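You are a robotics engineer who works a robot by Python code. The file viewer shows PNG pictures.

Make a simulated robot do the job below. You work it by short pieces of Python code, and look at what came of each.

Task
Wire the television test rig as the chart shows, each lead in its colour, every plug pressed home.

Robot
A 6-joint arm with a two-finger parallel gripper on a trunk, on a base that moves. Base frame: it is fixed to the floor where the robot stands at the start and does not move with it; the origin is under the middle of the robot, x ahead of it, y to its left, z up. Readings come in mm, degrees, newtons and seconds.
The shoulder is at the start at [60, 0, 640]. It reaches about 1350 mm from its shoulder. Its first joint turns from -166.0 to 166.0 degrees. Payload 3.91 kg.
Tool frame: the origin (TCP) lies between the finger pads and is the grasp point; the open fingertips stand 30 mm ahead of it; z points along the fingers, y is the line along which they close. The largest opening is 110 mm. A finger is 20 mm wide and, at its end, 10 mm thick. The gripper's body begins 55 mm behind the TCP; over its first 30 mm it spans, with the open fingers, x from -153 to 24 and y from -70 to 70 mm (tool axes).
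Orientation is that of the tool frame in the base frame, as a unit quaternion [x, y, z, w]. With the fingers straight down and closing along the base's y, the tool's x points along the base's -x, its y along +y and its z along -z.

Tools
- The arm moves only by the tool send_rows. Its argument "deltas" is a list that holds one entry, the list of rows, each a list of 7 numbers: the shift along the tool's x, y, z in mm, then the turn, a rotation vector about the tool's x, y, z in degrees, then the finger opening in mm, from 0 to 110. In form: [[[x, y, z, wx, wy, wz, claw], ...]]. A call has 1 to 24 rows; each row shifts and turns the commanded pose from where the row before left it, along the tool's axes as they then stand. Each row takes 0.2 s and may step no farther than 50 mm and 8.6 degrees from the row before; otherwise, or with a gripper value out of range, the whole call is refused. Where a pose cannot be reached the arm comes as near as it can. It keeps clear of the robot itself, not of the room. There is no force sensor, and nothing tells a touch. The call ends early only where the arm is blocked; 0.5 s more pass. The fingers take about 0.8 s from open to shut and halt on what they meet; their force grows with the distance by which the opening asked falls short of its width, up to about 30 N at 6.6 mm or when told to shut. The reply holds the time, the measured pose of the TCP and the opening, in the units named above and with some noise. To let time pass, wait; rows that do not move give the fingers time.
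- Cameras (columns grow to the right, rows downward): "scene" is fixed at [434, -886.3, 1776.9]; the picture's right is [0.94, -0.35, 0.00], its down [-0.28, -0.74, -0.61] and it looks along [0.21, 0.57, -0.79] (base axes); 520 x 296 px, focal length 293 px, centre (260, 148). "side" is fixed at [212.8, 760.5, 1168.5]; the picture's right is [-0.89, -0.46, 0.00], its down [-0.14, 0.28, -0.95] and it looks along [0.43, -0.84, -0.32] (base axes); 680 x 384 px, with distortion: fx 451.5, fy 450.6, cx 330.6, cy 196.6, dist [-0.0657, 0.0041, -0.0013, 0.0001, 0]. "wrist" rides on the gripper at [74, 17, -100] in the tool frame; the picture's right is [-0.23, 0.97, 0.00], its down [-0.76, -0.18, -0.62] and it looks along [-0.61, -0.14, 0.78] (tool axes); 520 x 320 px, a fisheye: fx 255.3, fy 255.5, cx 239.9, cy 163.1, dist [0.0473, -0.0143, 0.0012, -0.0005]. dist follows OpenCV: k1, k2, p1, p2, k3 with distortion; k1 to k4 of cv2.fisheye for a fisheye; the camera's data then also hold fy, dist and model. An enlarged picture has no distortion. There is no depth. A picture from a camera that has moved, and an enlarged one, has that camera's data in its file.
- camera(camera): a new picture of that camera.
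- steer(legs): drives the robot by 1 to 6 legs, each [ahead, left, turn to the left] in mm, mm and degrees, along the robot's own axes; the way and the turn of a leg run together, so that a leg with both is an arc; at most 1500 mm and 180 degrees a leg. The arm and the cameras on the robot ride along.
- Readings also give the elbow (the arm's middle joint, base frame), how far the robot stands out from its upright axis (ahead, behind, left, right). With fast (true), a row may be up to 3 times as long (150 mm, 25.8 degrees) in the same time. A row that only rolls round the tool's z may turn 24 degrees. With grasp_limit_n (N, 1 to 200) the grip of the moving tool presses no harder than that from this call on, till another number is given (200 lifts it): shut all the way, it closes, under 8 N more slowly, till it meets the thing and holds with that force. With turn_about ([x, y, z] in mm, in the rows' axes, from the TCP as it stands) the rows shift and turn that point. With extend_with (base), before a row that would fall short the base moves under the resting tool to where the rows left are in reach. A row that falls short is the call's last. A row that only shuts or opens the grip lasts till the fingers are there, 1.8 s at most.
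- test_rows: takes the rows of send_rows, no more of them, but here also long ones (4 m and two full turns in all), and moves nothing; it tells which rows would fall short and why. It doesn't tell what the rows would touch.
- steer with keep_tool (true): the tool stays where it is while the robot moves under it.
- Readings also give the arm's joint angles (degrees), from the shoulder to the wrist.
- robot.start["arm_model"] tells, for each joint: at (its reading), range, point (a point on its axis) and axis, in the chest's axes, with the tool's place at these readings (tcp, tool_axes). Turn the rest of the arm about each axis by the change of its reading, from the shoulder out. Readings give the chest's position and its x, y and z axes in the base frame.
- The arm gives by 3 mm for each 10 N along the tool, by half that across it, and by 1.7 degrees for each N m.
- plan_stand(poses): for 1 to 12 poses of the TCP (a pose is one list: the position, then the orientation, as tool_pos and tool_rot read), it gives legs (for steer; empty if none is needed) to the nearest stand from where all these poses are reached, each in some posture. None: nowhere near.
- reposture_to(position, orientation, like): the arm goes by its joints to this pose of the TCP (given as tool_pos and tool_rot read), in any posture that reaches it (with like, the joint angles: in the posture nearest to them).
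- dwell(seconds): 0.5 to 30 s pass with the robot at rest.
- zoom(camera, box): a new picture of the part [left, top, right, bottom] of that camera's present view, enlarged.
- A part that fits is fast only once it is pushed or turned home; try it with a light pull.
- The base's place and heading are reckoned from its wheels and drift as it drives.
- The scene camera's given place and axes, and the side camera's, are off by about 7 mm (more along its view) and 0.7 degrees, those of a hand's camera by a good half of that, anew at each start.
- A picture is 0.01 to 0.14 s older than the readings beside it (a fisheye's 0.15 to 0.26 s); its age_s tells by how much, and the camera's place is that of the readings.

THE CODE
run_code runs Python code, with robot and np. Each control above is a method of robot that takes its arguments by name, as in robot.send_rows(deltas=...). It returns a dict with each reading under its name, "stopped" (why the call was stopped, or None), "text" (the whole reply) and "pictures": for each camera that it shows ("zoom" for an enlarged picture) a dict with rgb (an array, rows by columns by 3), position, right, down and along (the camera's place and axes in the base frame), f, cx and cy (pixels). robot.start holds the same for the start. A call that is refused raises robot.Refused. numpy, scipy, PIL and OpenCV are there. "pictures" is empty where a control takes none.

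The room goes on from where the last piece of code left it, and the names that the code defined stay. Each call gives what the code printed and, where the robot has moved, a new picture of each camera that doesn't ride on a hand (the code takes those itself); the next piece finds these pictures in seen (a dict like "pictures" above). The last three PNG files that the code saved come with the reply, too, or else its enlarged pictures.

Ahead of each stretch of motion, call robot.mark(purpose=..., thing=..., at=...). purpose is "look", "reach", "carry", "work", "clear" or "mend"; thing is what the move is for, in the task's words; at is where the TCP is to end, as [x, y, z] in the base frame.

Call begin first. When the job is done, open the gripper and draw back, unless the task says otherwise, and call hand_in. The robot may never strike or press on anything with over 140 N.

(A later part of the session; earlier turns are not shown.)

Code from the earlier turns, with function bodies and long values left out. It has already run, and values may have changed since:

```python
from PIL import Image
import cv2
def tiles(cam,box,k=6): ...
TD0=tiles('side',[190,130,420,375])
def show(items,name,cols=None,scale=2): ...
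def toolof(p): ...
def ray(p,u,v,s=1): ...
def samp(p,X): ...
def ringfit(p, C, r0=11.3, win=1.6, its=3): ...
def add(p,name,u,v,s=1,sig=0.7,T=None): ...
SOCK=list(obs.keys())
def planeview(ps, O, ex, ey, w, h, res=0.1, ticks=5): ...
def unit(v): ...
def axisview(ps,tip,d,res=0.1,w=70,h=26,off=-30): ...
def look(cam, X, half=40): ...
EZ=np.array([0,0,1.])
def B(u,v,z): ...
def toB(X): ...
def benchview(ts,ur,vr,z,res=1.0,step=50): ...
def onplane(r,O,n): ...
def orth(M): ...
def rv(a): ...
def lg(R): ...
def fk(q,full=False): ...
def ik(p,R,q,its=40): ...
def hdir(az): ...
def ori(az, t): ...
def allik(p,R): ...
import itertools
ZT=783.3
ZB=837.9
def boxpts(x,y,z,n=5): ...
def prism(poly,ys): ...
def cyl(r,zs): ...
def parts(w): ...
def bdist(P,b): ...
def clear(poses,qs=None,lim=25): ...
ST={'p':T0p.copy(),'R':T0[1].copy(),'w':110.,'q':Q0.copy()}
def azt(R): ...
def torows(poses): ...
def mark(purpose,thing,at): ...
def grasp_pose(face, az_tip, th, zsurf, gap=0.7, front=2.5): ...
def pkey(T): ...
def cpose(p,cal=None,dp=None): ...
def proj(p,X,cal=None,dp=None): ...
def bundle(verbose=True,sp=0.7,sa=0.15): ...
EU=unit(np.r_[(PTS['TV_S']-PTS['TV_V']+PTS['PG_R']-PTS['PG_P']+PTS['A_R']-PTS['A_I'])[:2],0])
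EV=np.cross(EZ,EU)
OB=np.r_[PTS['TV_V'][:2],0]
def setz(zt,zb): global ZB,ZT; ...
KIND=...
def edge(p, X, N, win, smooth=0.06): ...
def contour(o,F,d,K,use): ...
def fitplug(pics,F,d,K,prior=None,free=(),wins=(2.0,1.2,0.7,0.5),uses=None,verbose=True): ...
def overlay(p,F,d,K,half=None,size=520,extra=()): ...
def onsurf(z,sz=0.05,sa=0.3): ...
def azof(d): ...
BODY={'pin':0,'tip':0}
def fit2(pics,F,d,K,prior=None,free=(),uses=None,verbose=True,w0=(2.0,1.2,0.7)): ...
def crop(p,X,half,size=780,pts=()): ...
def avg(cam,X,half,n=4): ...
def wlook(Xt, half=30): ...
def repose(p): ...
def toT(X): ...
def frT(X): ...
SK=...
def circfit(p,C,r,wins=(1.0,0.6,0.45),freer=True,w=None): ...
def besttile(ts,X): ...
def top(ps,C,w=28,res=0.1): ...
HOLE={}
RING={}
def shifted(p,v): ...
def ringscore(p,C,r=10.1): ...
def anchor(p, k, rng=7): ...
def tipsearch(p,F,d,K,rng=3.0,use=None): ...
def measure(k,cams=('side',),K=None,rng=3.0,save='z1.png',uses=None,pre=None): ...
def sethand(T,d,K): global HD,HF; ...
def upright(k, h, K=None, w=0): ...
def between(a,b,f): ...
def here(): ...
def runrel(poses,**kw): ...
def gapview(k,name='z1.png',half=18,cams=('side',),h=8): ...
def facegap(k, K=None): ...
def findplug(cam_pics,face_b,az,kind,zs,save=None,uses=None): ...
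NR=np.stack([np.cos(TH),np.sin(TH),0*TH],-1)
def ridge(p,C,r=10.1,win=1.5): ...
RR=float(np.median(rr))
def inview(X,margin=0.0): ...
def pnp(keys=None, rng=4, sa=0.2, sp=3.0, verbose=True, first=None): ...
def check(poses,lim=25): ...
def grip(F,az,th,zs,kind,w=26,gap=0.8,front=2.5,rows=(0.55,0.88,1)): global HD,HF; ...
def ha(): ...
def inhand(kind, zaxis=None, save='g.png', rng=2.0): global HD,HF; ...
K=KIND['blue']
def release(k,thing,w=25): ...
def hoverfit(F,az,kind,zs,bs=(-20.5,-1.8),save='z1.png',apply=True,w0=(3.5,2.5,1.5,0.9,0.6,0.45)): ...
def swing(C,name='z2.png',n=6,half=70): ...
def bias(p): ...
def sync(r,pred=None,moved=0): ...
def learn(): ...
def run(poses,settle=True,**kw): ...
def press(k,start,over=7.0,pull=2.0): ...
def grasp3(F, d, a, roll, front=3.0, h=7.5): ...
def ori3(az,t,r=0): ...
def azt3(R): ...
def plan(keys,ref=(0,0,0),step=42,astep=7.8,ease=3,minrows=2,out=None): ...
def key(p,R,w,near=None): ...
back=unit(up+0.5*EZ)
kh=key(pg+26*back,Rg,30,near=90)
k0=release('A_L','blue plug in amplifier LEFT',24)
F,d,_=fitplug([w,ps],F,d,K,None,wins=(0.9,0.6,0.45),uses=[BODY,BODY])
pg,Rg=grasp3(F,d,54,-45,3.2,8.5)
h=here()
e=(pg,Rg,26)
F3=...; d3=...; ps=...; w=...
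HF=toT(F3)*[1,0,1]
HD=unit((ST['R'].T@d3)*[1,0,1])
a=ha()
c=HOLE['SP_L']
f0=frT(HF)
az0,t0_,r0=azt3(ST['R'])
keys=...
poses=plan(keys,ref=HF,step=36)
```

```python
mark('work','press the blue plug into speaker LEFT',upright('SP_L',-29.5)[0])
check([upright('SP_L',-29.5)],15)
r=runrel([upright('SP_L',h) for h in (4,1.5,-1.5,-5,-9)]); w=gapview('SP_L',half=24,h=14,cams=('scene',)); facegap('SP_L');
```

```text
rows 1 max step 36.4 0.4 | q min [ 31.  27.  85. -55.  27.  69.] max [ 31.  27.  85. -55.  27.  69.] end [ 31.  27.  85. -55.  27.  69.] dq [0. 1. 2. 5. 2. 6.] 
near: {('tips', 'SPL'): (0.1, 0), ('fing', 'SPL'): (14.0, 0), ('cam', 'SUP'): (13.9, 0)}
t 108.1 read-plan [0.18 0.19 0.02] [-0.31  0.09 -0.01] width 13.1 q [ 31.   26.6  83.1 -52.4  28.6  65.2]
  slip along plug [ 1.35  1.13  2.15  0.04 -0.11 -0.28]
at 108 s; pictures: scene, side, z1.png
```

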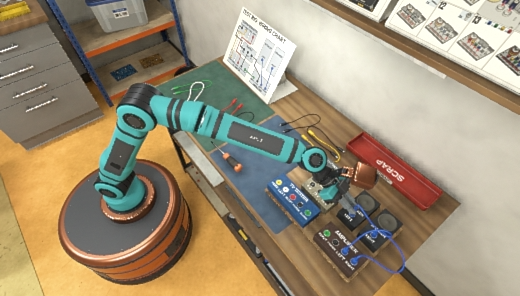

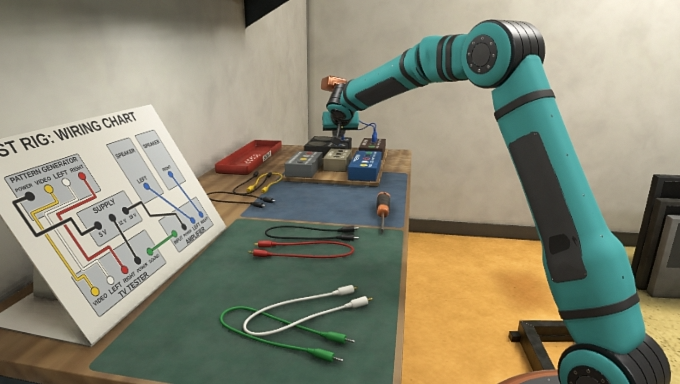

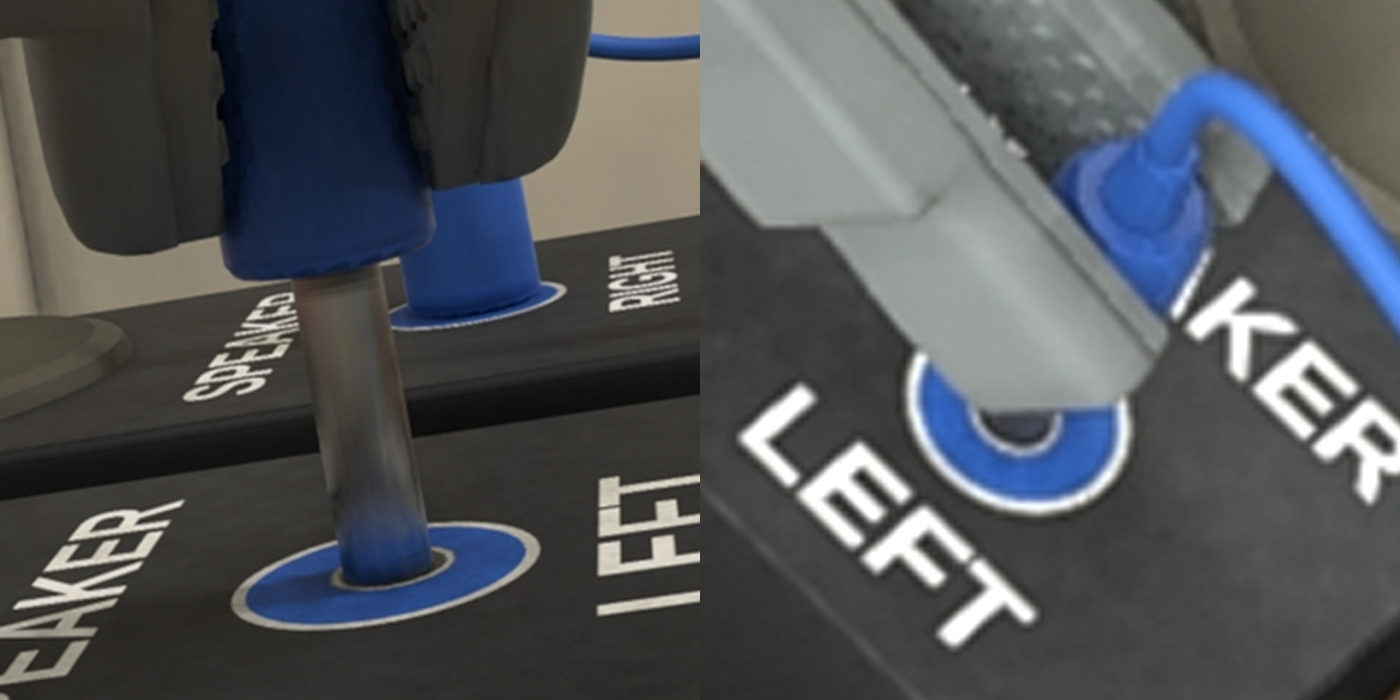

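```python
r=press('SP_L',-9); w=gapview('SP_L',half=16,h=6,cams=('scene',))
TS=tiles('scene',[155,70,345,175]); TD=tiles('side',[190,165,385,375])
show([benchview(TS,(-850,150),(-140,420),ZT+4,0.8),benchview(TD,(-850,150),(-140,420),ZT+4,0.8)],'z2.png',cols=1,scale=1)
```

```text
t 109.8 read-plan [-0.2   0.33  6.24] [-0.81 -0.22 -0.11] width 13.1 q [ 31.   27.3  84.8 -57.   27.1  70.2]
t 111.0 read-plan [ 0.63  0.21 -2.24] [-0.3   0.11 -0.14] width 13.1 q [ 31.   27.2  84.6 -55.4  27.4  68.6]
at 111 s; pictures: scene, side, z1.png, z2.png
```

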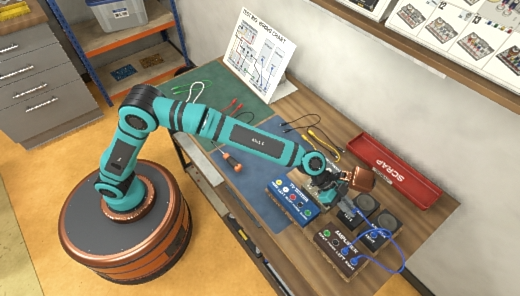

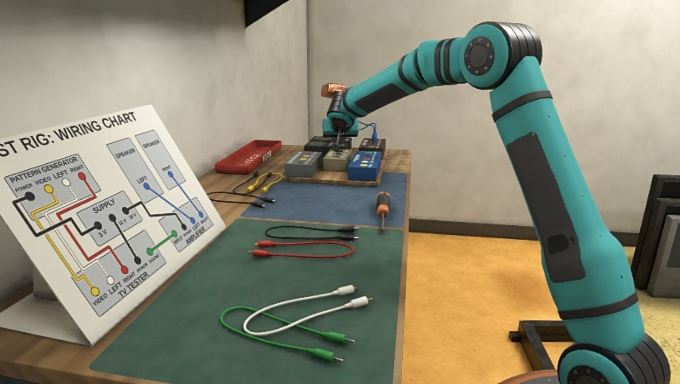

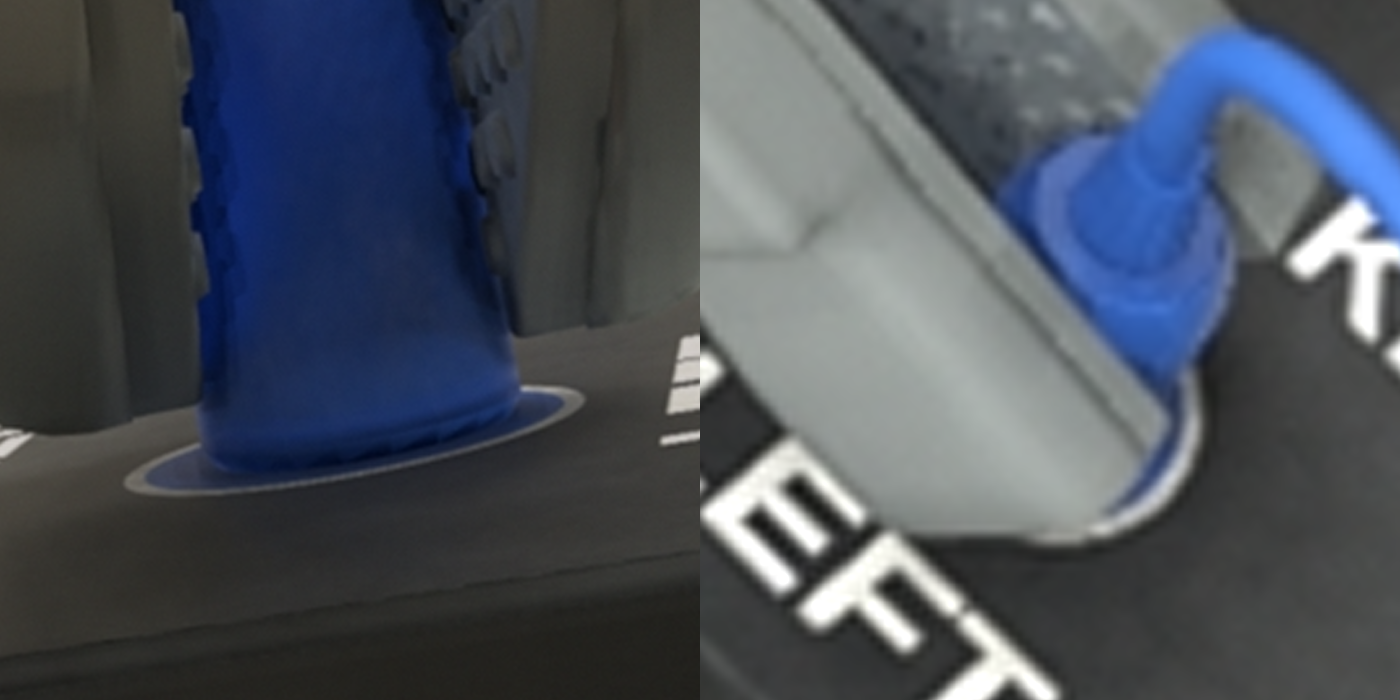

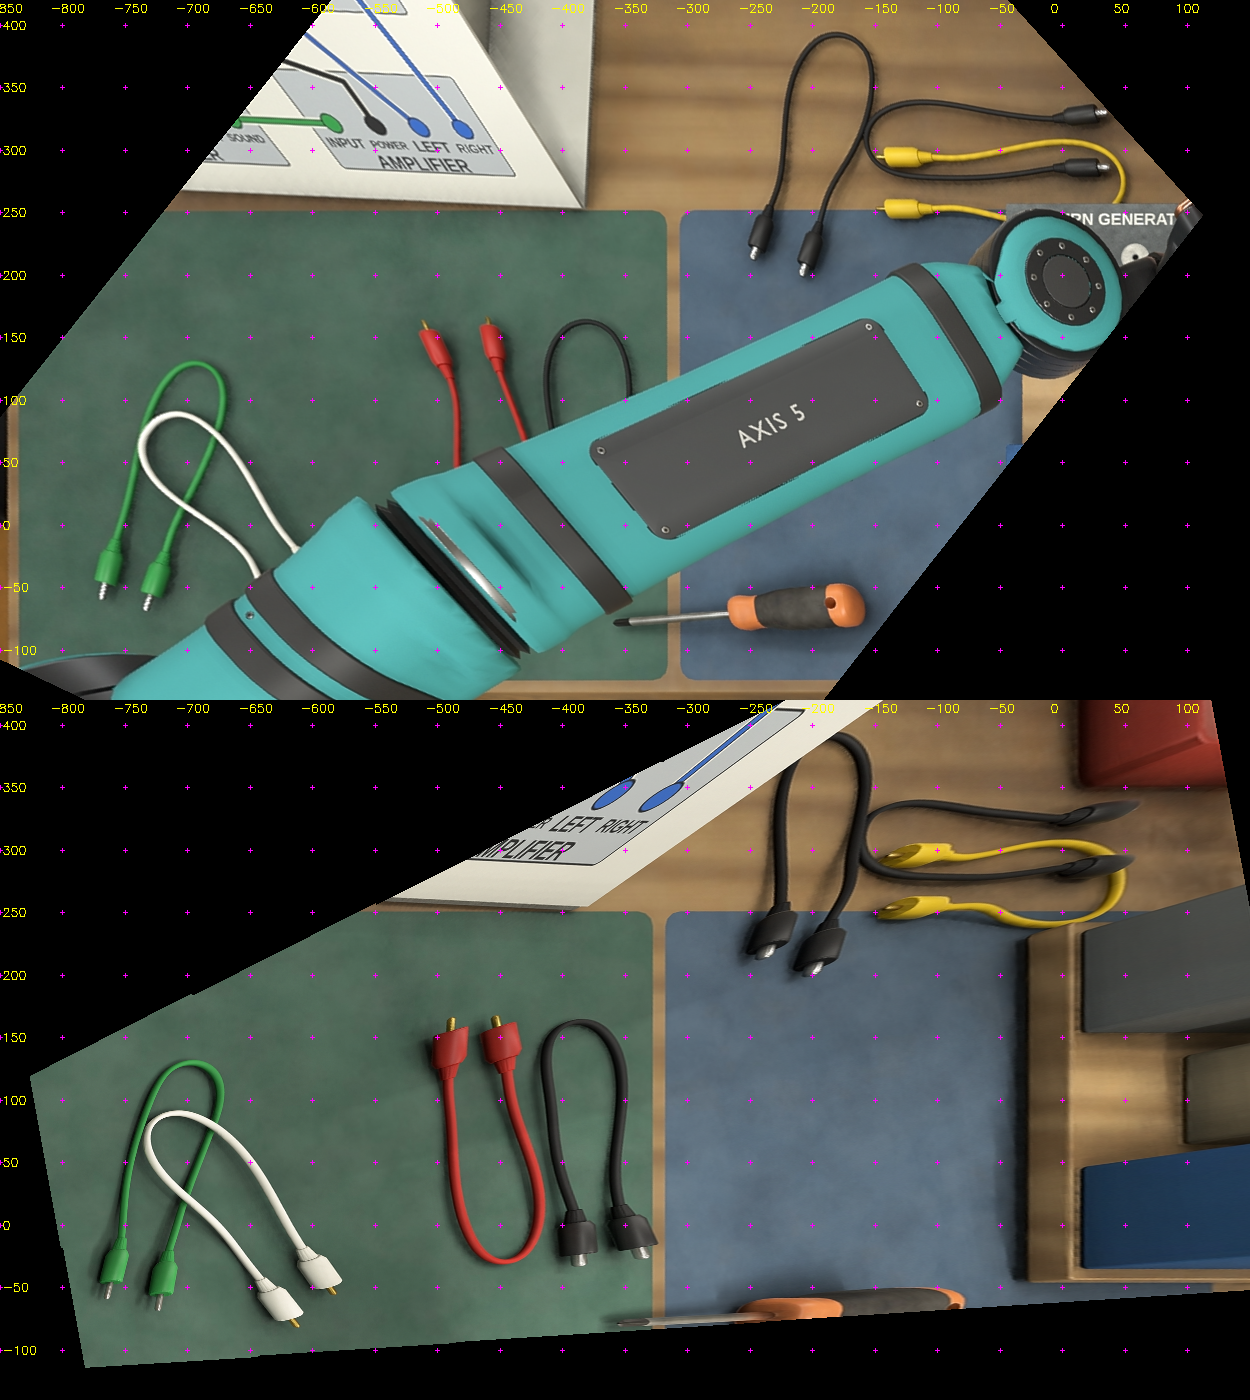

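```python
k0=release('SP_L','blue plug in speaker LEFT')
K=KIND['black']; F=B(-389,-23,ZT+6.2); azp=-89.; pg,Rg=grasp_pose(F,azp,28,ZT)
keys=[k0,(B(120,85,950),20,42,28),(B(-120,50,960),52,8,29),(B(-330,12,900),84,-22,30),(pg+[0,0,22],azp+180,-28,30)]
poses=plan(keys,step=46)
if check(poses):
    mark('reach','black lead, first plug',pg); r=run(poses)
    F2,az2=hoverfit(F,azp,'black',ZT,apply=False)
    ps=look('side',ST['p']-[0,0,35],40)
    cs=[frT([x,s*(ST['width']/2+0.3),30]) for x in(9.8,-9.8) for s in(1,-1)]+[F2+9.5*hdir(az2)]
    q,im=crop(ps,ST['p']-[0,0,38]+20*hdir(az2),32,900,cs); show([im],'z2.png',scale=1); print([proj(q,c)[0] for c in cs])
```

```text
t 112.7 read-plan [-0.1   1.26  1.22] [-0.21  0.16 -0.19] width 25.0 q [ 31.   27.2  84.3 -54.7  27.6  67.9]
rows 19 max step 45.2 7.7 | q min [ -2.   5.  85. -54.  28. -15.] max [ 31.  26. 111.  -0.  92.  67.] end [ -2.   6. 111.  -8.  90. -14.] dq [ 4.  3.  3. 12.  6. 12.] 
near: {('tips', 'SPL'): (10.0, 0), ('tips', 'plug SP_L'): (3.9, 0), ('fing', 'SPL'): (24.1, 0), ('fing', 'plug SP_L'): (17.7, 0), ('cam', 'SUP'): (24.4, 0), ('tips', 'table'): (22.7, 18)}
t 118.1 read-plan [ 6.11  0.04 -1.74] [-0.27 -0.03  0.04] width 29.6 q [ -1.1   6.  111.2  -8.   89.6 -14.8]
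fit: n 39 median 1.23 sd [0.09 0.04 0.48 0.38 0.76] {}
plug at [-392.67  -24.2   788.96] az -93.2 pitch 0.2 hand is higher than thought by -1.21
[array([470.94, 317.03]), array([519.59, 154.15]), array([223.55, 422.53]), array([279.36, 257.45]), array([659.59, 602.22])]
at 118 s; pictures: scene, side, z1.png, z2.png
```

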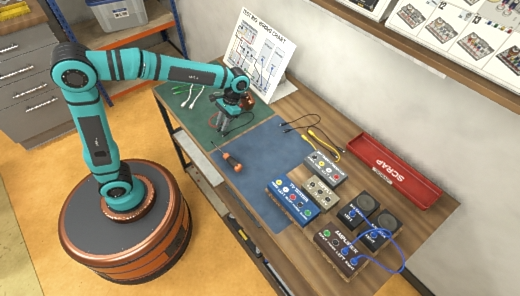

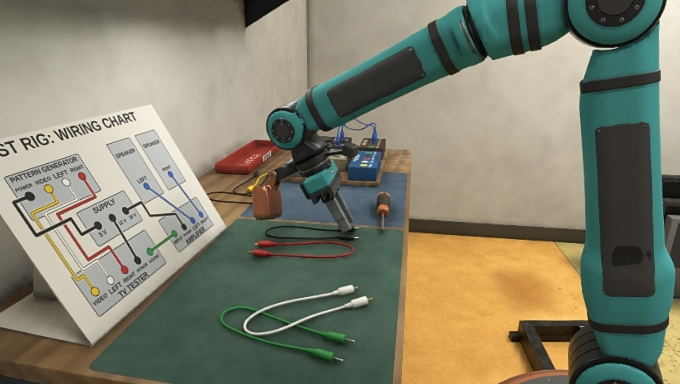

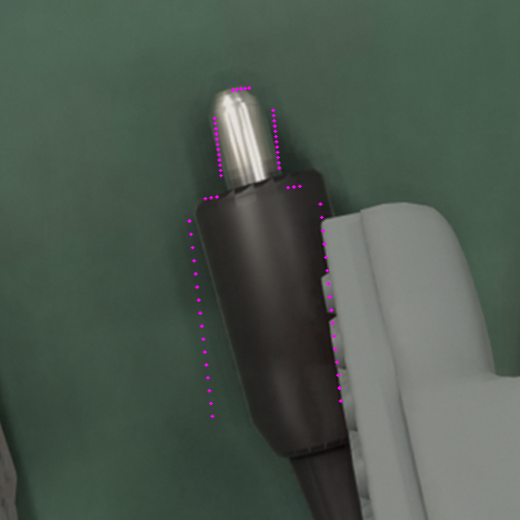

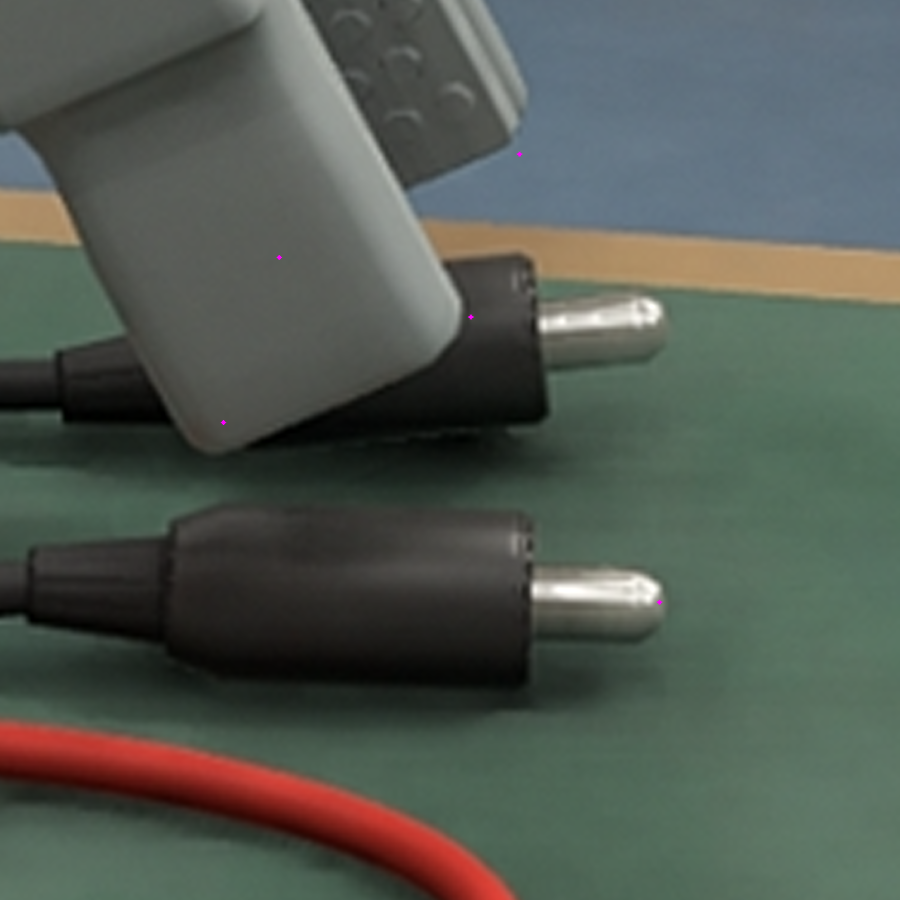

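```python
def hidden(p,X,m=0.9):
    # hidden by a finger or the rail, as seen from this camera
    o=toT(cpose(p)[0]); Xt=(X-ST['p'])@ST['R']; D=Xt-o; w=ST['width']/2; out=np.zeros(len(X),bool)
    for lo,hi in [((-10,w,-52),(10,w+10,30)),((-10,-w-10,-52),(10,-w,30)),((-10.5,w,-52),(10.5,w+15,8)),((-10.5,-w-15,-52),(10.5,-w,8)),((-24,-53,-100),(24,53,-54))]:
        t1=(np.array(lo)-m-o)/D; t2=(np.array(hi)+m-o)/D; a=np.minimum(t1,t2).max(1); b=np.maximum(t1,t2).min(1); out|=(a<b)&(a<1)&(b>0)
    return out
_edge=edge
def edge(p,X,N,win,smooth=0):
    t,st,ok=_edge(p,X,N,win)
    if MASK[0]: ok=ok&~hidden(p,X,min(1.2,0.3+0.6*win))
    return t,st,ok
MASK=[True]
def coarse(p,F,az,K,rng=7,ra=12):
    o,_=cpose(p); px=np.linalg.norm(F-o)/p['f']; e=max(0.35,1.2*px); best=(-1,)
    g=np.array(list(itertools.product(np.arange(-rng,rng+.01,0.4),repeat=2)))
    for a in np.arange(az-ra,az+ra+.1,2.):
        d=hdir(a); n=np.cross(EZ,d); F0=F-11*hdir(az)+11*d; X,N,tag=contour(o,F0,d,K,{}); off=g[:,:1]*n+g[:,1:]*d; P=X[None]+off[:,None,:]
        A,ok=samp(p,P+e*N); Bb,_=samp(p,P-e*N); gr=np.linalg.norm(np.sqrt(np.maximum(A,0)+4)-np.sqrt(np.maximum(Bb,0)+4),axis=-1)
        vis=ok&~hidden(p,P.reshape(-1,3),0.8).reshape(ok.shape); wt=np.array([{'pin':.4,'tip':1.5,'rim':2,'body':1}[t] for t in tag])
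        sc=(np.sqrt(np.minimum(gr,2.5))*wt*vis).sum(1)/((wt*vis).sum(1)+8); i=sc.argmax()
        if sc[i]>best[0]: best=(sc[i],F0+off[i],a)
    return best[1],best[2]
def hoverfit(F,az,kind,zs,save='z1.png',apply=True,rng=7,ra=12,sz=3.):
    K=KIND[kind]; w=wlook(toT(F-4*hdir(az)),33); z=zs+K['rb']
    F,az=coarse(w,np.r_[F[:2],z],az,K,rng,ra)
    F,d,_=fitplug([w],F,hdir(az),K,onsurf(z,0.2,1.),wins=(0.9,0.6),uses=[BODY],verbose=False)
    F,d,_=fitplug([w],F,d,K,onsurf(z,sz,1.5),wins=(0.45,0.4,0.4),uses=[BODY]); dz=z-(F-11*d)[2]
    print('plug at',toB(F),'az %.1f pitch %.1f'%(azof(d),np.degrees(np.arcsin(d[2]))),'hand is higher than thought by %.2f'%dz)
    show([overlay(w,F,d,K)],save,scale=1)
    if apply: ST['p']=ST['p']+[0,0,dz]; F=F+[0,0,dz]
    return F,azof(d)
F2,az2=hoverfit(F,azp,'black',ZT,apply=False,sz=0.5)
Fs,ds,_=fitplug([ps],F2,hdir(az2),K,lambda F_,d_:[(F_-F2)@EU/0.1,(azof(d_)-az2)/0.2],wins=(1.0,0.6,0.45),uses=[{}]); print(toB(Fs))
o,dr=ray(q,510,141); X=cs[1]; print('finger corner off ray by',toB(OB+o+dr*((X-o)@EU)/(dr@EU)-X))
```

```text
fit: n 31 median 0.23 sd [0.11 0.05 0.42 0.43 1.15] {}
plug at [-393.08  -24.84  787.6 ] az -84.2 pitch -0.0 hand is higher than thought by 0.11
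fit: n 74 median 0.58 sd [0.1  0.1  0.06 0.14 0.2 ] {}
[-393.08  -24.35  788.18]
finger corner off ray by [-0.    0.71  0.97]
at 118 s; pictures: z1.png
```

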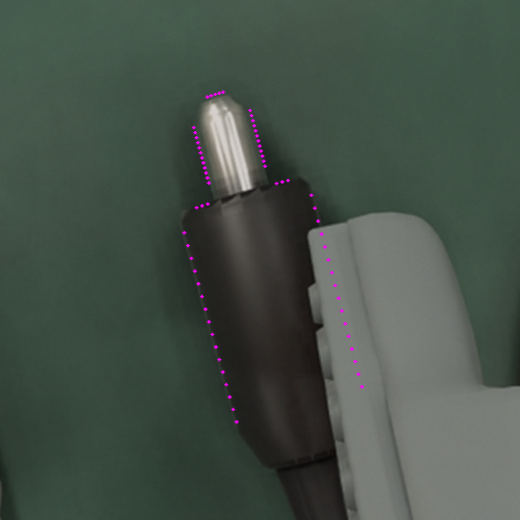

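```python
KIND['black'].update(rp=2.6,lp=9.3); K=KIND['black']
ST['p']=ST['p']+[0,0,0.5]
r=grip(F2,az2,28,ZT,'black',w=24,front=2.8); inhand('black',ZT+6.22)
f0=frT(HF); az0,t0_=azt(ST['R']); a=ha()
keys=[(f0+[0,0,35]+5*EV,az0,-25,0),(B(-365,15,950),93,5,0),(B(-335,5,1085),91,40,0),(B(-220,-10,1140),90,56,0),(B(-5,-12,1142),90,a,0)]
poses=plan(keys,ref=HF,step=38,ease=2,out=6)
if check(poses):
    mark('carry','black lead, first plug to amplifier POWER',HOLE['A_P']+[0,0,25]-20*EV); r=run(poses)
    show([look('side',B(0,10,1000),210)],'z1.png',scale=1.5); swing(B(-5,25,870))
```

```text
rows 4 max step 15.2 3.9 | q min [ -3.   6. 113.  -9.  87. -17.] max [ -3.   6. 113.  -9.  88. -17.] end [ -3.   6. 113.  -9.  87. -17.] dq [1. 0. 1. 1. 2. 2.] 
near: {('tips', 'table'): (0.8, 3)}
t 120.1 read-plan [-0.53  0.3  -0.37] [-0.34  0.1   0.25] width 11.3 q [ -3.    6.2 113.3  -9.5  87.1 -17.1]
hand [10.61  0.   34.82] 62.0
  in hand [10.91 -0.   34.98] rim [0.63 0.36 0.14 0.18 0.33 0.57]
rows 22 max step 37.4 7.7 | q min [ -3. -18.  89.  -9.  56. -78.] max [ 46.   5. 112.  60.  88. -18.] end [ 46.   2.  89.  60.  66. -78.] dq [5. 3. 2. 8. 4. 7.] 
near: {('tips', 'table'): (19.3, 0)}
t 126.6 read-plan [-3.86  2.85  0.16] [-0.34  0.13 -0.13] width 11.3 q [ 46.1   1.6  89.6  59.5  65.5 -77.9]
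at 129 s; pictures: scene, side, g.png, z1.png, z2.png
```

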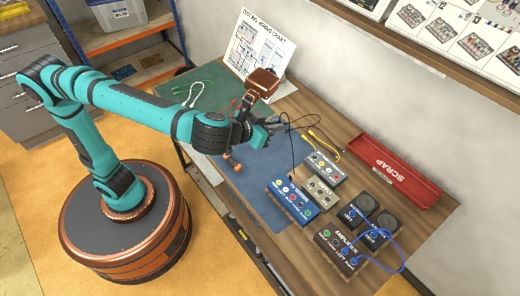

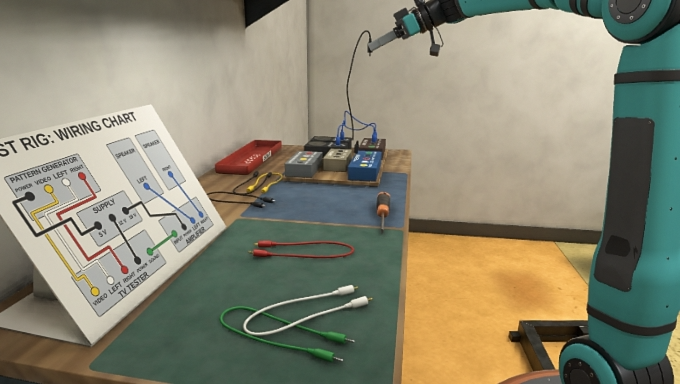

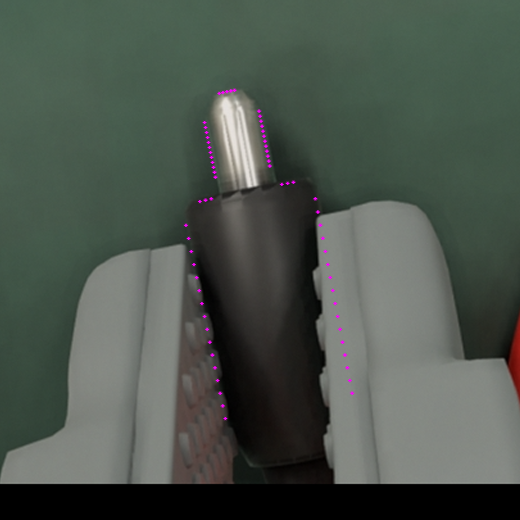

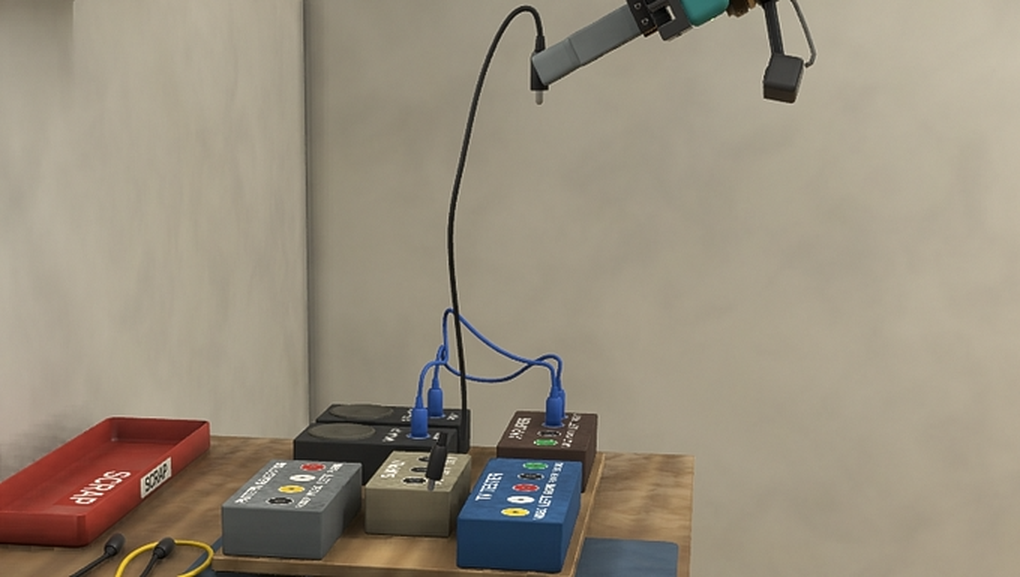

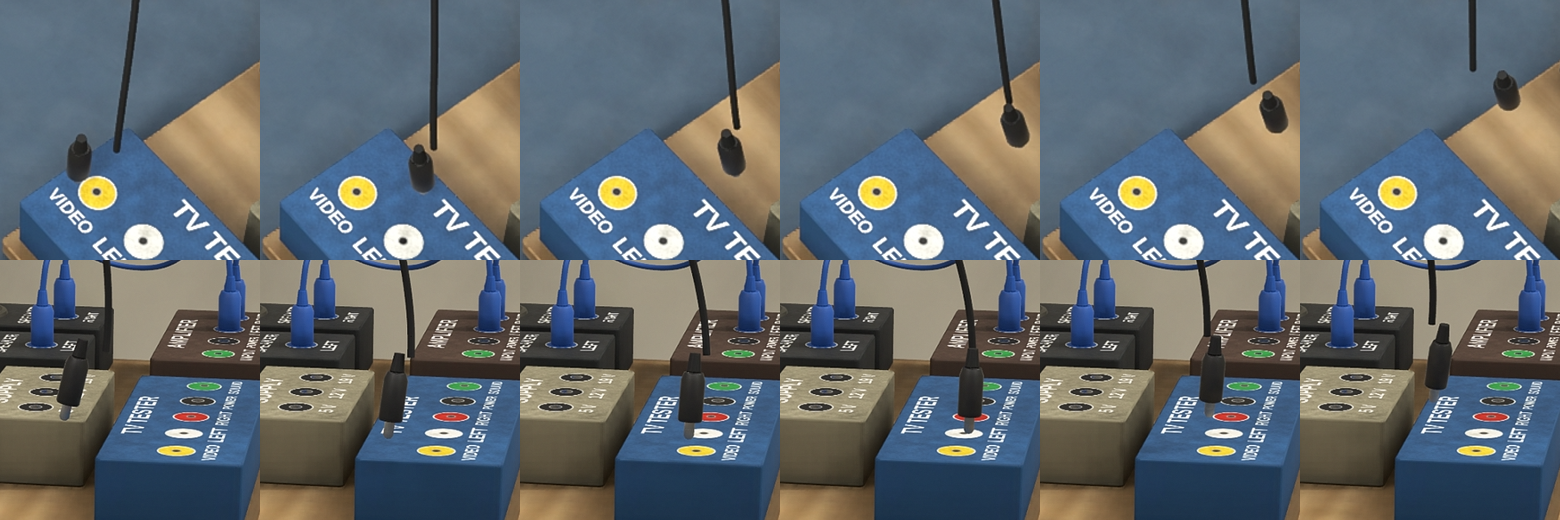

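```python
r=robot.dwell(seconds=4)
ps=look('side',frT(HF),40); w=wlook(HF,30); y=ST['R'][:,1]; p_=ST['p'].copy()
off=tipsearch(ps,frT(HF),ST['R']@HD,K,3); ps2=shifted(ps,-off)
F3,d3,K3=fitplug([w,ps2],frT(HF),ST['R']@HD,K,lambda F_,d_:[(F_-p_)@y/0.15,np.degrees(d_@y)/0.4],free=('rp','lp'),wins=(0.6,0.45,0.4),uses=[{'body':0},{'body':0}])
print(toT(F3),np.degrees(np.arctan2(*(ST['R'].T@d3)[[0,2]]))); show([overlay(p,F3,d3,K3,size=700) for p in (w,ps2)],'z3.png',scale=1)
c=HOLE['A_P']
keys=[(B(15,-23,1134),90,a,0),(B(42,-24,1085),90,a,0),(B(108,-20,1018),90,a,0),(B(200,-10,935),90,a,0),(B(268,-2,876),90,a,0),(c+[0,0,9.3+7],90,a,0)]
poses=plan(keys,ref=HF,step=24,ease=4,out=3)
if check(poses):
    r=run(poses); pnp(first='A_P',rng=6); learn()
    print('predicted tip-hole',toB(OB+frT(HF+K['lp']*HD)-c))
    show([look('scene',B(150,0,850),150)],'z2.png')
    T,dd,pics=measure('A_P',rng=2)
```

```text
fit: n 79 median 0.19 sd [0.11 0.03 0.1  0.8  0.76 0.01 0.09] {'rp': np.float64(2.642), 'lp': np.float64(9.133)}
[11.14  0.19 35.08] 62.435427901510764
rows 21 max step 22.8 0.1 | q min [  47.    2.   78.   60.   65. -100.] max [ 54.  32.  91.  68.  67. -78.] end [  54.   32.   78.   68.   65. -100.] dq [1. 2. 2. 1. 1. 2.] 
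near: {('fing', 'plug A_L'): (18.0, 20), ('tips', 'AMP'): (19.4, 20), ('tips', 'plug A_L'): (21.6, 20)}
t 143.6 read-plan [-2.69 -0.41 -0.46] [ 0.26 -0.11 -0.08] width 11.3 q [  54.1   31.7   78.    67.8   64.5 -100. ]
  pnp {'A_P': 71, 'A_I': 71, 'TV_S': 53} res 0.31 shift [ 0.07 -1.01  0.7 ] turn [-0.12  0.01 -0.08] sd [0.19 0.04 0.04 0.02 0.06 0.09]
  bias [ 3.6  1.5 -1.9]
predicted tip-hole [-2.16 -1.34  7.33]
  wrist A_P ring r 10.49 res 0.26 share 0.38 shift [-1.35 -0.37 -3.95]
  side A_P ring r 10.65 res 0.17 share 0.57 shift [0.   0.7  0.27]
  rough tip-hole [-3.14 -0.67  4.9 ] miss [1.85 1.85] | fine [-3.64 -0.39  4.81] tilt deg [-1.14  0.58]
  in hand: face [ 9.07 -0.01 35.4 ] angle 61.4
at 144 s; pictures: scene, side, z3.png, z2.png, z1.png
```

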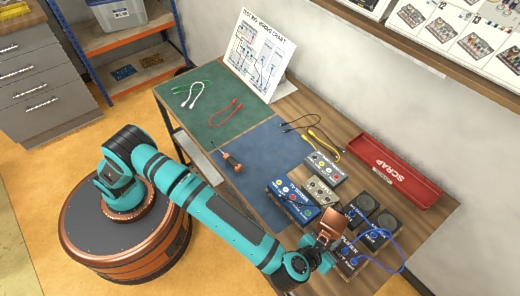

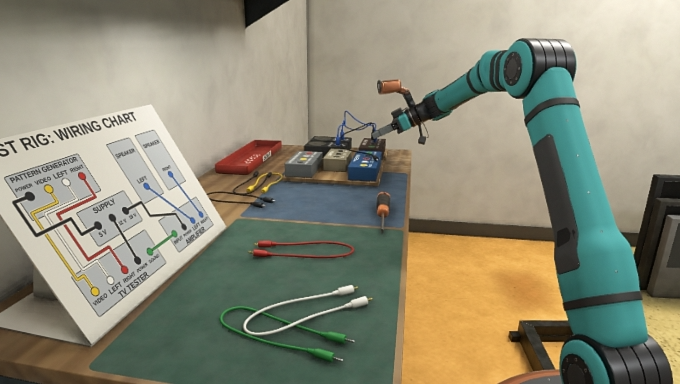

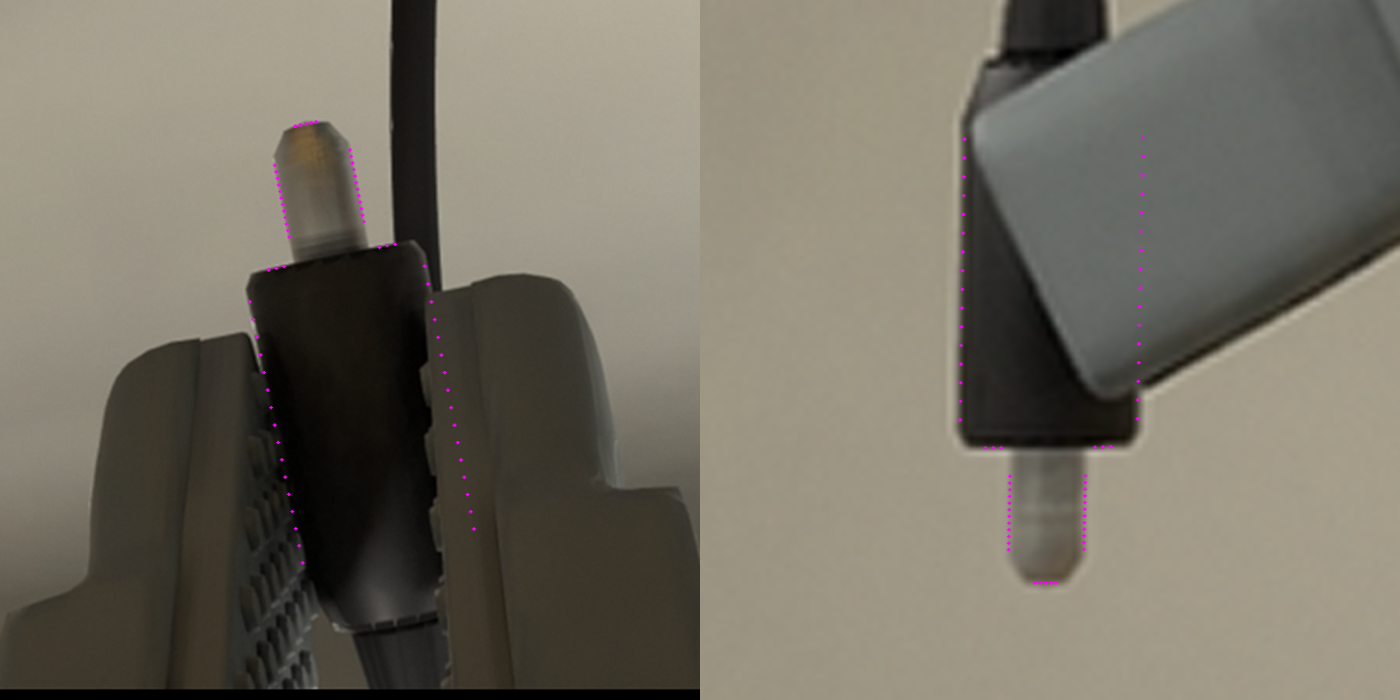

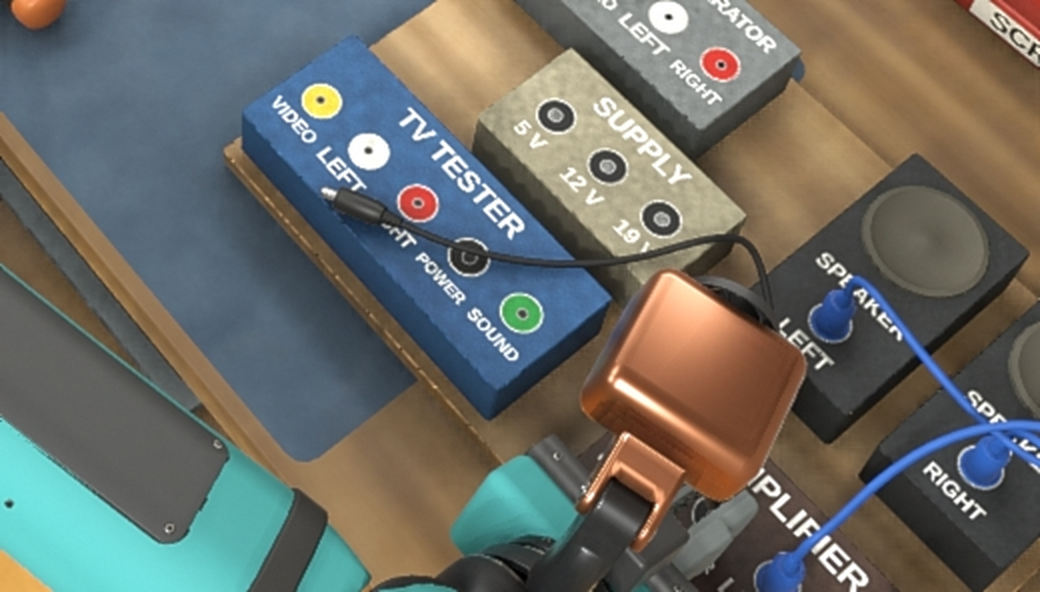

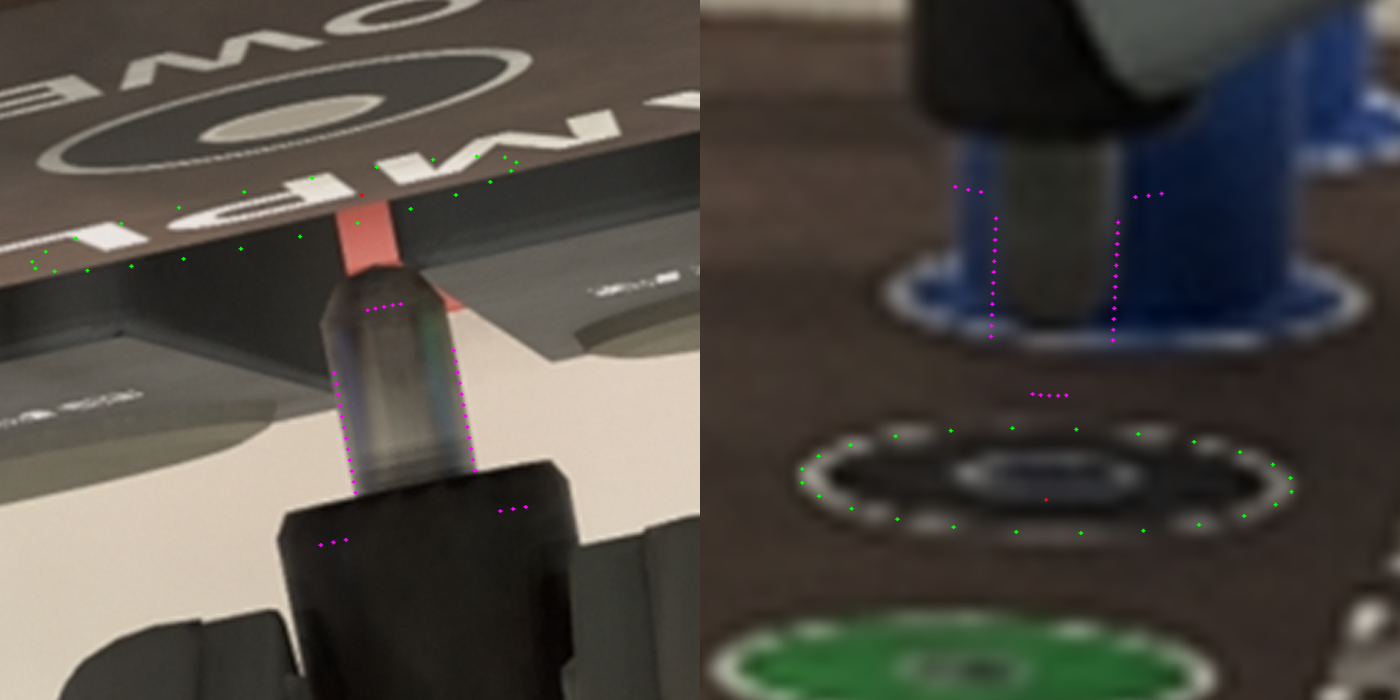

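```python
KIND['black'].update(rp=2.64,lp=9.2); K=KIND['black']
ST['p']=ST['p']-(-1.35*EU-0.37*EV-3.95*EZ); pnp(first='A_P',rng=2)
SSH={}
for k in SOCK:
    p=besttile(TD0,RING[k]); o,_=cpose(p); vd=unit(RING[k]-o); X,ok=ridge(p,RING[k]-0.75*EV-0.2/vd[2]*unit(vd*[1,1,0])*-1,RR,2.0)
    f=ringfit(p,RING[k]-0.75*EV,10.7,2.0); v=RING[k]-f[1]; v-=(v@vd)*vd; SSH[k]=v
print({k:toB(OB+v).round(2).tolist() for k,v in SSH.items()})
Pk=np.array([np.r_[1,toB(RING[k])[:2]] for k in SOCK]); Vk=np.array([SSH[k] for k in SOCK]); CO=np.linalg.lstsq(Pk,Vk,rcond=None)[0]
def sidepic(X,half=40): return shifted(look('side',X,half),np.r_[1,toB(X)[:2]]@CO)
def aim(k,cams=('side',),uses=None,save='z1.png',wins=(0.8,0.55,0.4),do_pnp=False):
    K=KIND[SK[k]]; F=frT(HF); d=ST['R']@HD; T0_=F+K['lp']*d; mid=(T0_+HOLE[k])/2+[0,0,K['lp']*0.3]; y=ST['R'][:,1]; p_=ST['p'].copy()
    pics=[wlook(toT(mid),30)]+[sidepic(mid) if c=='side' else look(c,mid,40) for c in cams]; uses=uses or [{'body':0}]*len(pics); F0,d0=F.copy(),d.copy()
    pr=lambda F_,d_:np.r_[np.degrees(d_-d0)/0.8,(F_-F0)/0.5,(F_-p_)@y/0.2]
    F,d,_=fitplug(pics,F,d,K,pr,wins=wins,uses=uses); T=F+K['lp']*d
    print('  predicted tip-hole',toB(OB+T0_-HOLE[k]),'| fitted',toB(OB+T-HOLE[k]),'tilt',np.degrees(toB(OB+d)[:2]))
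    ims=[]
    for p in pics:
        q,im=crop(p,(T+HOLE[k])/2+[0,0,K['lp']*0.4],max(15,K['lp']*0.55+9),min(700,1560//len(pics)))
        for X,col in ((contour(cpose(p)[0],F,d,K,{'body':0})[0],(255,0,255)),(RING[k]+RR*NR[::3],(0,255,0)),(np.array([np.r_[T[:2],ZB+0.25]]),(255,0,0))):
            for z in proj(q,X)[0]-0.5: cv2.circle(im,(int(z[0]*16),int(z[1]*16)),22,col,-1,cv2.LINE_AA,4)
        ims.append(im)
    show(ims,save,scale=1); return T,d
T,dd=aim('A_P')
```

```text
pnp {'A_P': 72, 'A_I': 72, 'TV_S': 57} res 0.06 shift [-0.02  0.1   0.03] turn [ 0.01 -0.02  0.03] sd [0.18 0.04 0.04 0.02 0.05 0.09]
{'TV_V': [0.03, 0.29, 0.21], 'TV_L': [0.03, 0.28, 0.23], 'TV_R': [0.02, 0.36, 0.22], 'TV_P': [0.02, 0.36, 0.22], 'TV_S': [-0.01, 0.44, 0.13], 'S5': [-0.04, 0.41, 0.13], 'S12': [-0.03, 0.43, 0.15], 'S19': [-0.08, 0.54, 0.03], 'PG_P': [-0.06, 0.24, 0.01], 'PG_V': [-0.05, 0.28, 0.06], 'PG_L': [-0.09, 0.42, 0.02], 'PG_R': [-0.08, 0.4, 0.06], 'A_I': [-0.01, 0.59, 0.19], 'A_P': [-0.03, 0.61, 0.07], 'A_L': [-0.03, 0.85, 0.17], 'A_R': [-0.03, 0.7, 0.14], 'SP_L': [-0.12, 0.66, -0.04], 'SP_R': [-0.1, 0.66, 0.01]}
fit: n 79 median 0.4 sd [0.09 0.04 0.04 0.46 0.42] {}
  predicted tip-hole [-2.18 -1.24  7.46] | fitted [-2.24 -0.38  7.15] tilt [-0.05 -0.29]
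at 144 s; pictures: z1.png
```

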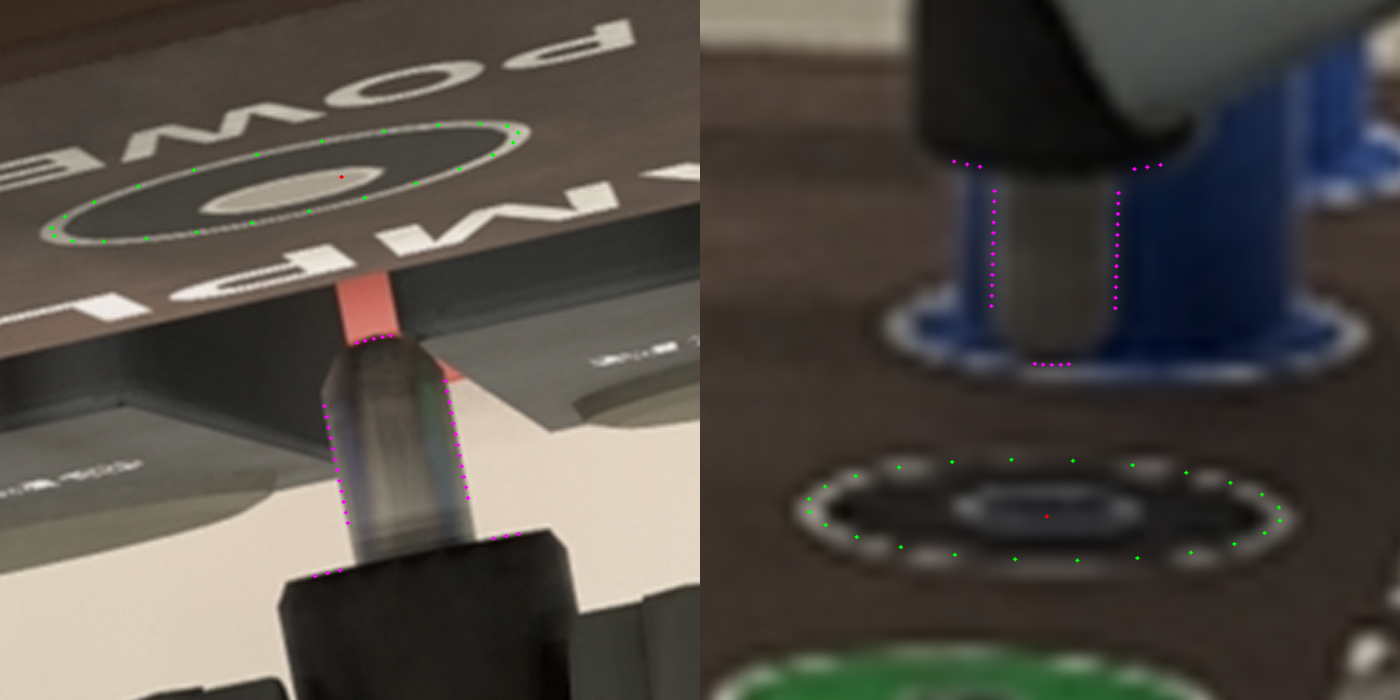

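```python
def start_in(k,T,dd,thing,depth=4.5,cams=('side',)):
    K=KIND[SK[k]]; sethand(T,dd,K); mark('work',thing,upright(k,-K['lp'])[0]); h0=T[2]-ZB
    hs=[h for h in (h0-3,) if h>2.5]+[1.5,-1.0,-depth]
    r=runrel([upright(k,h) for h in hs]); gapview(k,half=15,h=5,cams=cams); facegap(k); return r
r=start_in('A_P',T,dd,'press the black plug into amplifier POWER')
```

```text
t 145.9 read-plan [ 0.27 -0.92  1.32] [-0.09 -0.58 -0.15] width 11.3 q [  54.2   32.2   78.7   69.1   64.1 -101.7]
  slip along plug [ 0.   -0.03 -0.03  0.    0.    0.  ]
at 146 s; pictures: scene, side, z1.png
```

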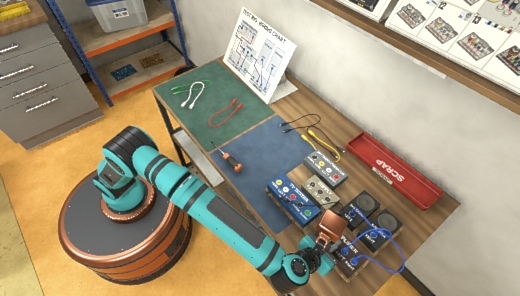

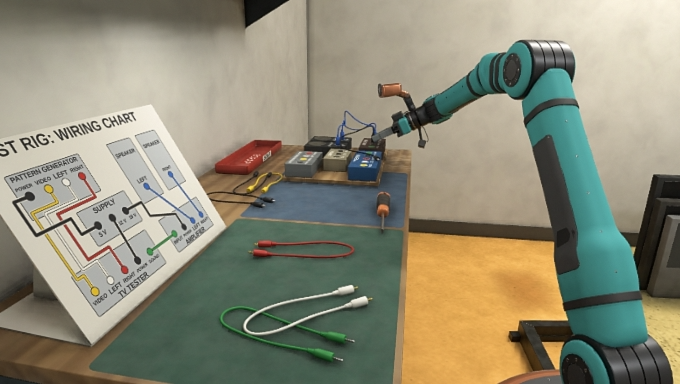

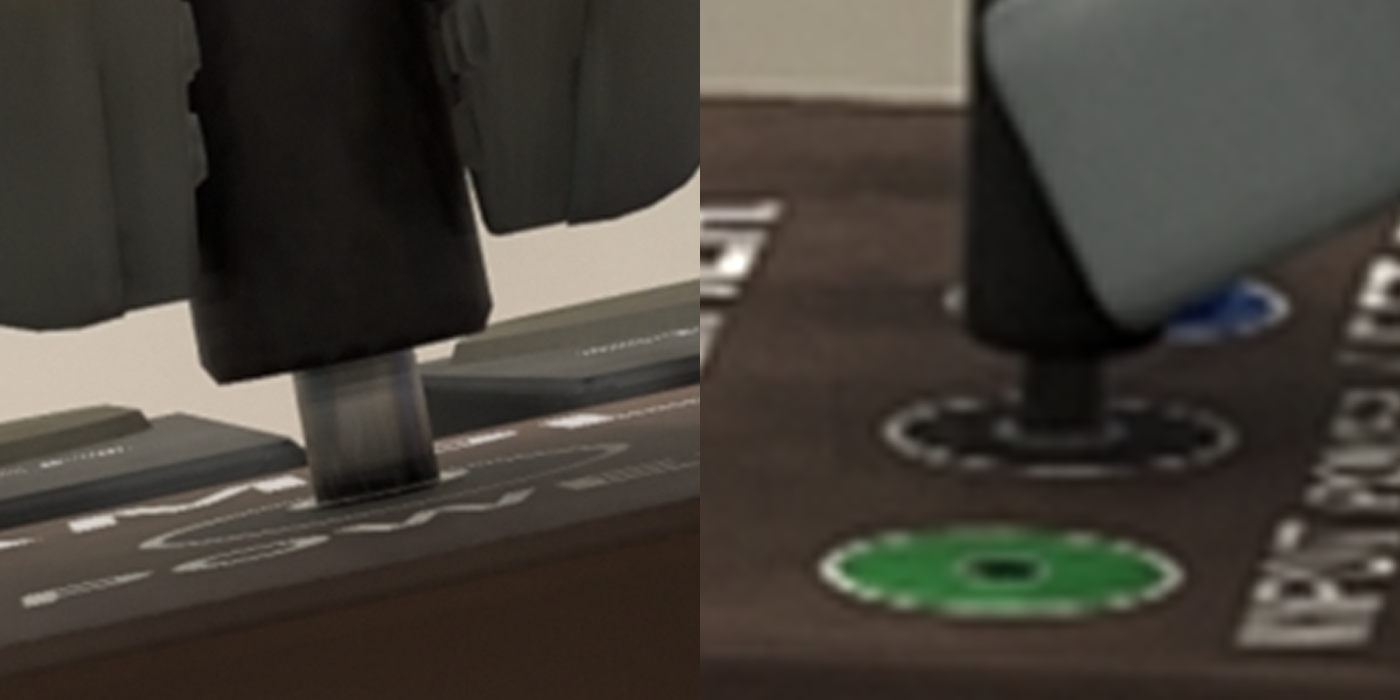

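```python
r=press('A_P',-4.5); w=gapview('A_P',half=14,h=5)
TS=tiles('scene',[262,150,410,280]); Image.fromarray(benchview(TS,(-100,450),(-100,300),ZB+6,0.5)).save('z2.png')
show([look('side',B(130,0,850),70)],'z3.png',scale=1.5)
```

```text
t 146.8 read-plan [-0.13 -0.64  6.99] [ 0.13 -0.88  0.11] width 11.3 q [  54.3   32.5   78.9   69.6   64.2 -102.5]
t 148.2 read-plan [ 0.1   0.04 -1.96] [0.01 0.26 0.25] width 11.3 q [  54.2   32.4   78.6   68.4   64.3 -101.4]
at 148 s; pictures: scene, side, z1.png, z2.png, z3.png
```

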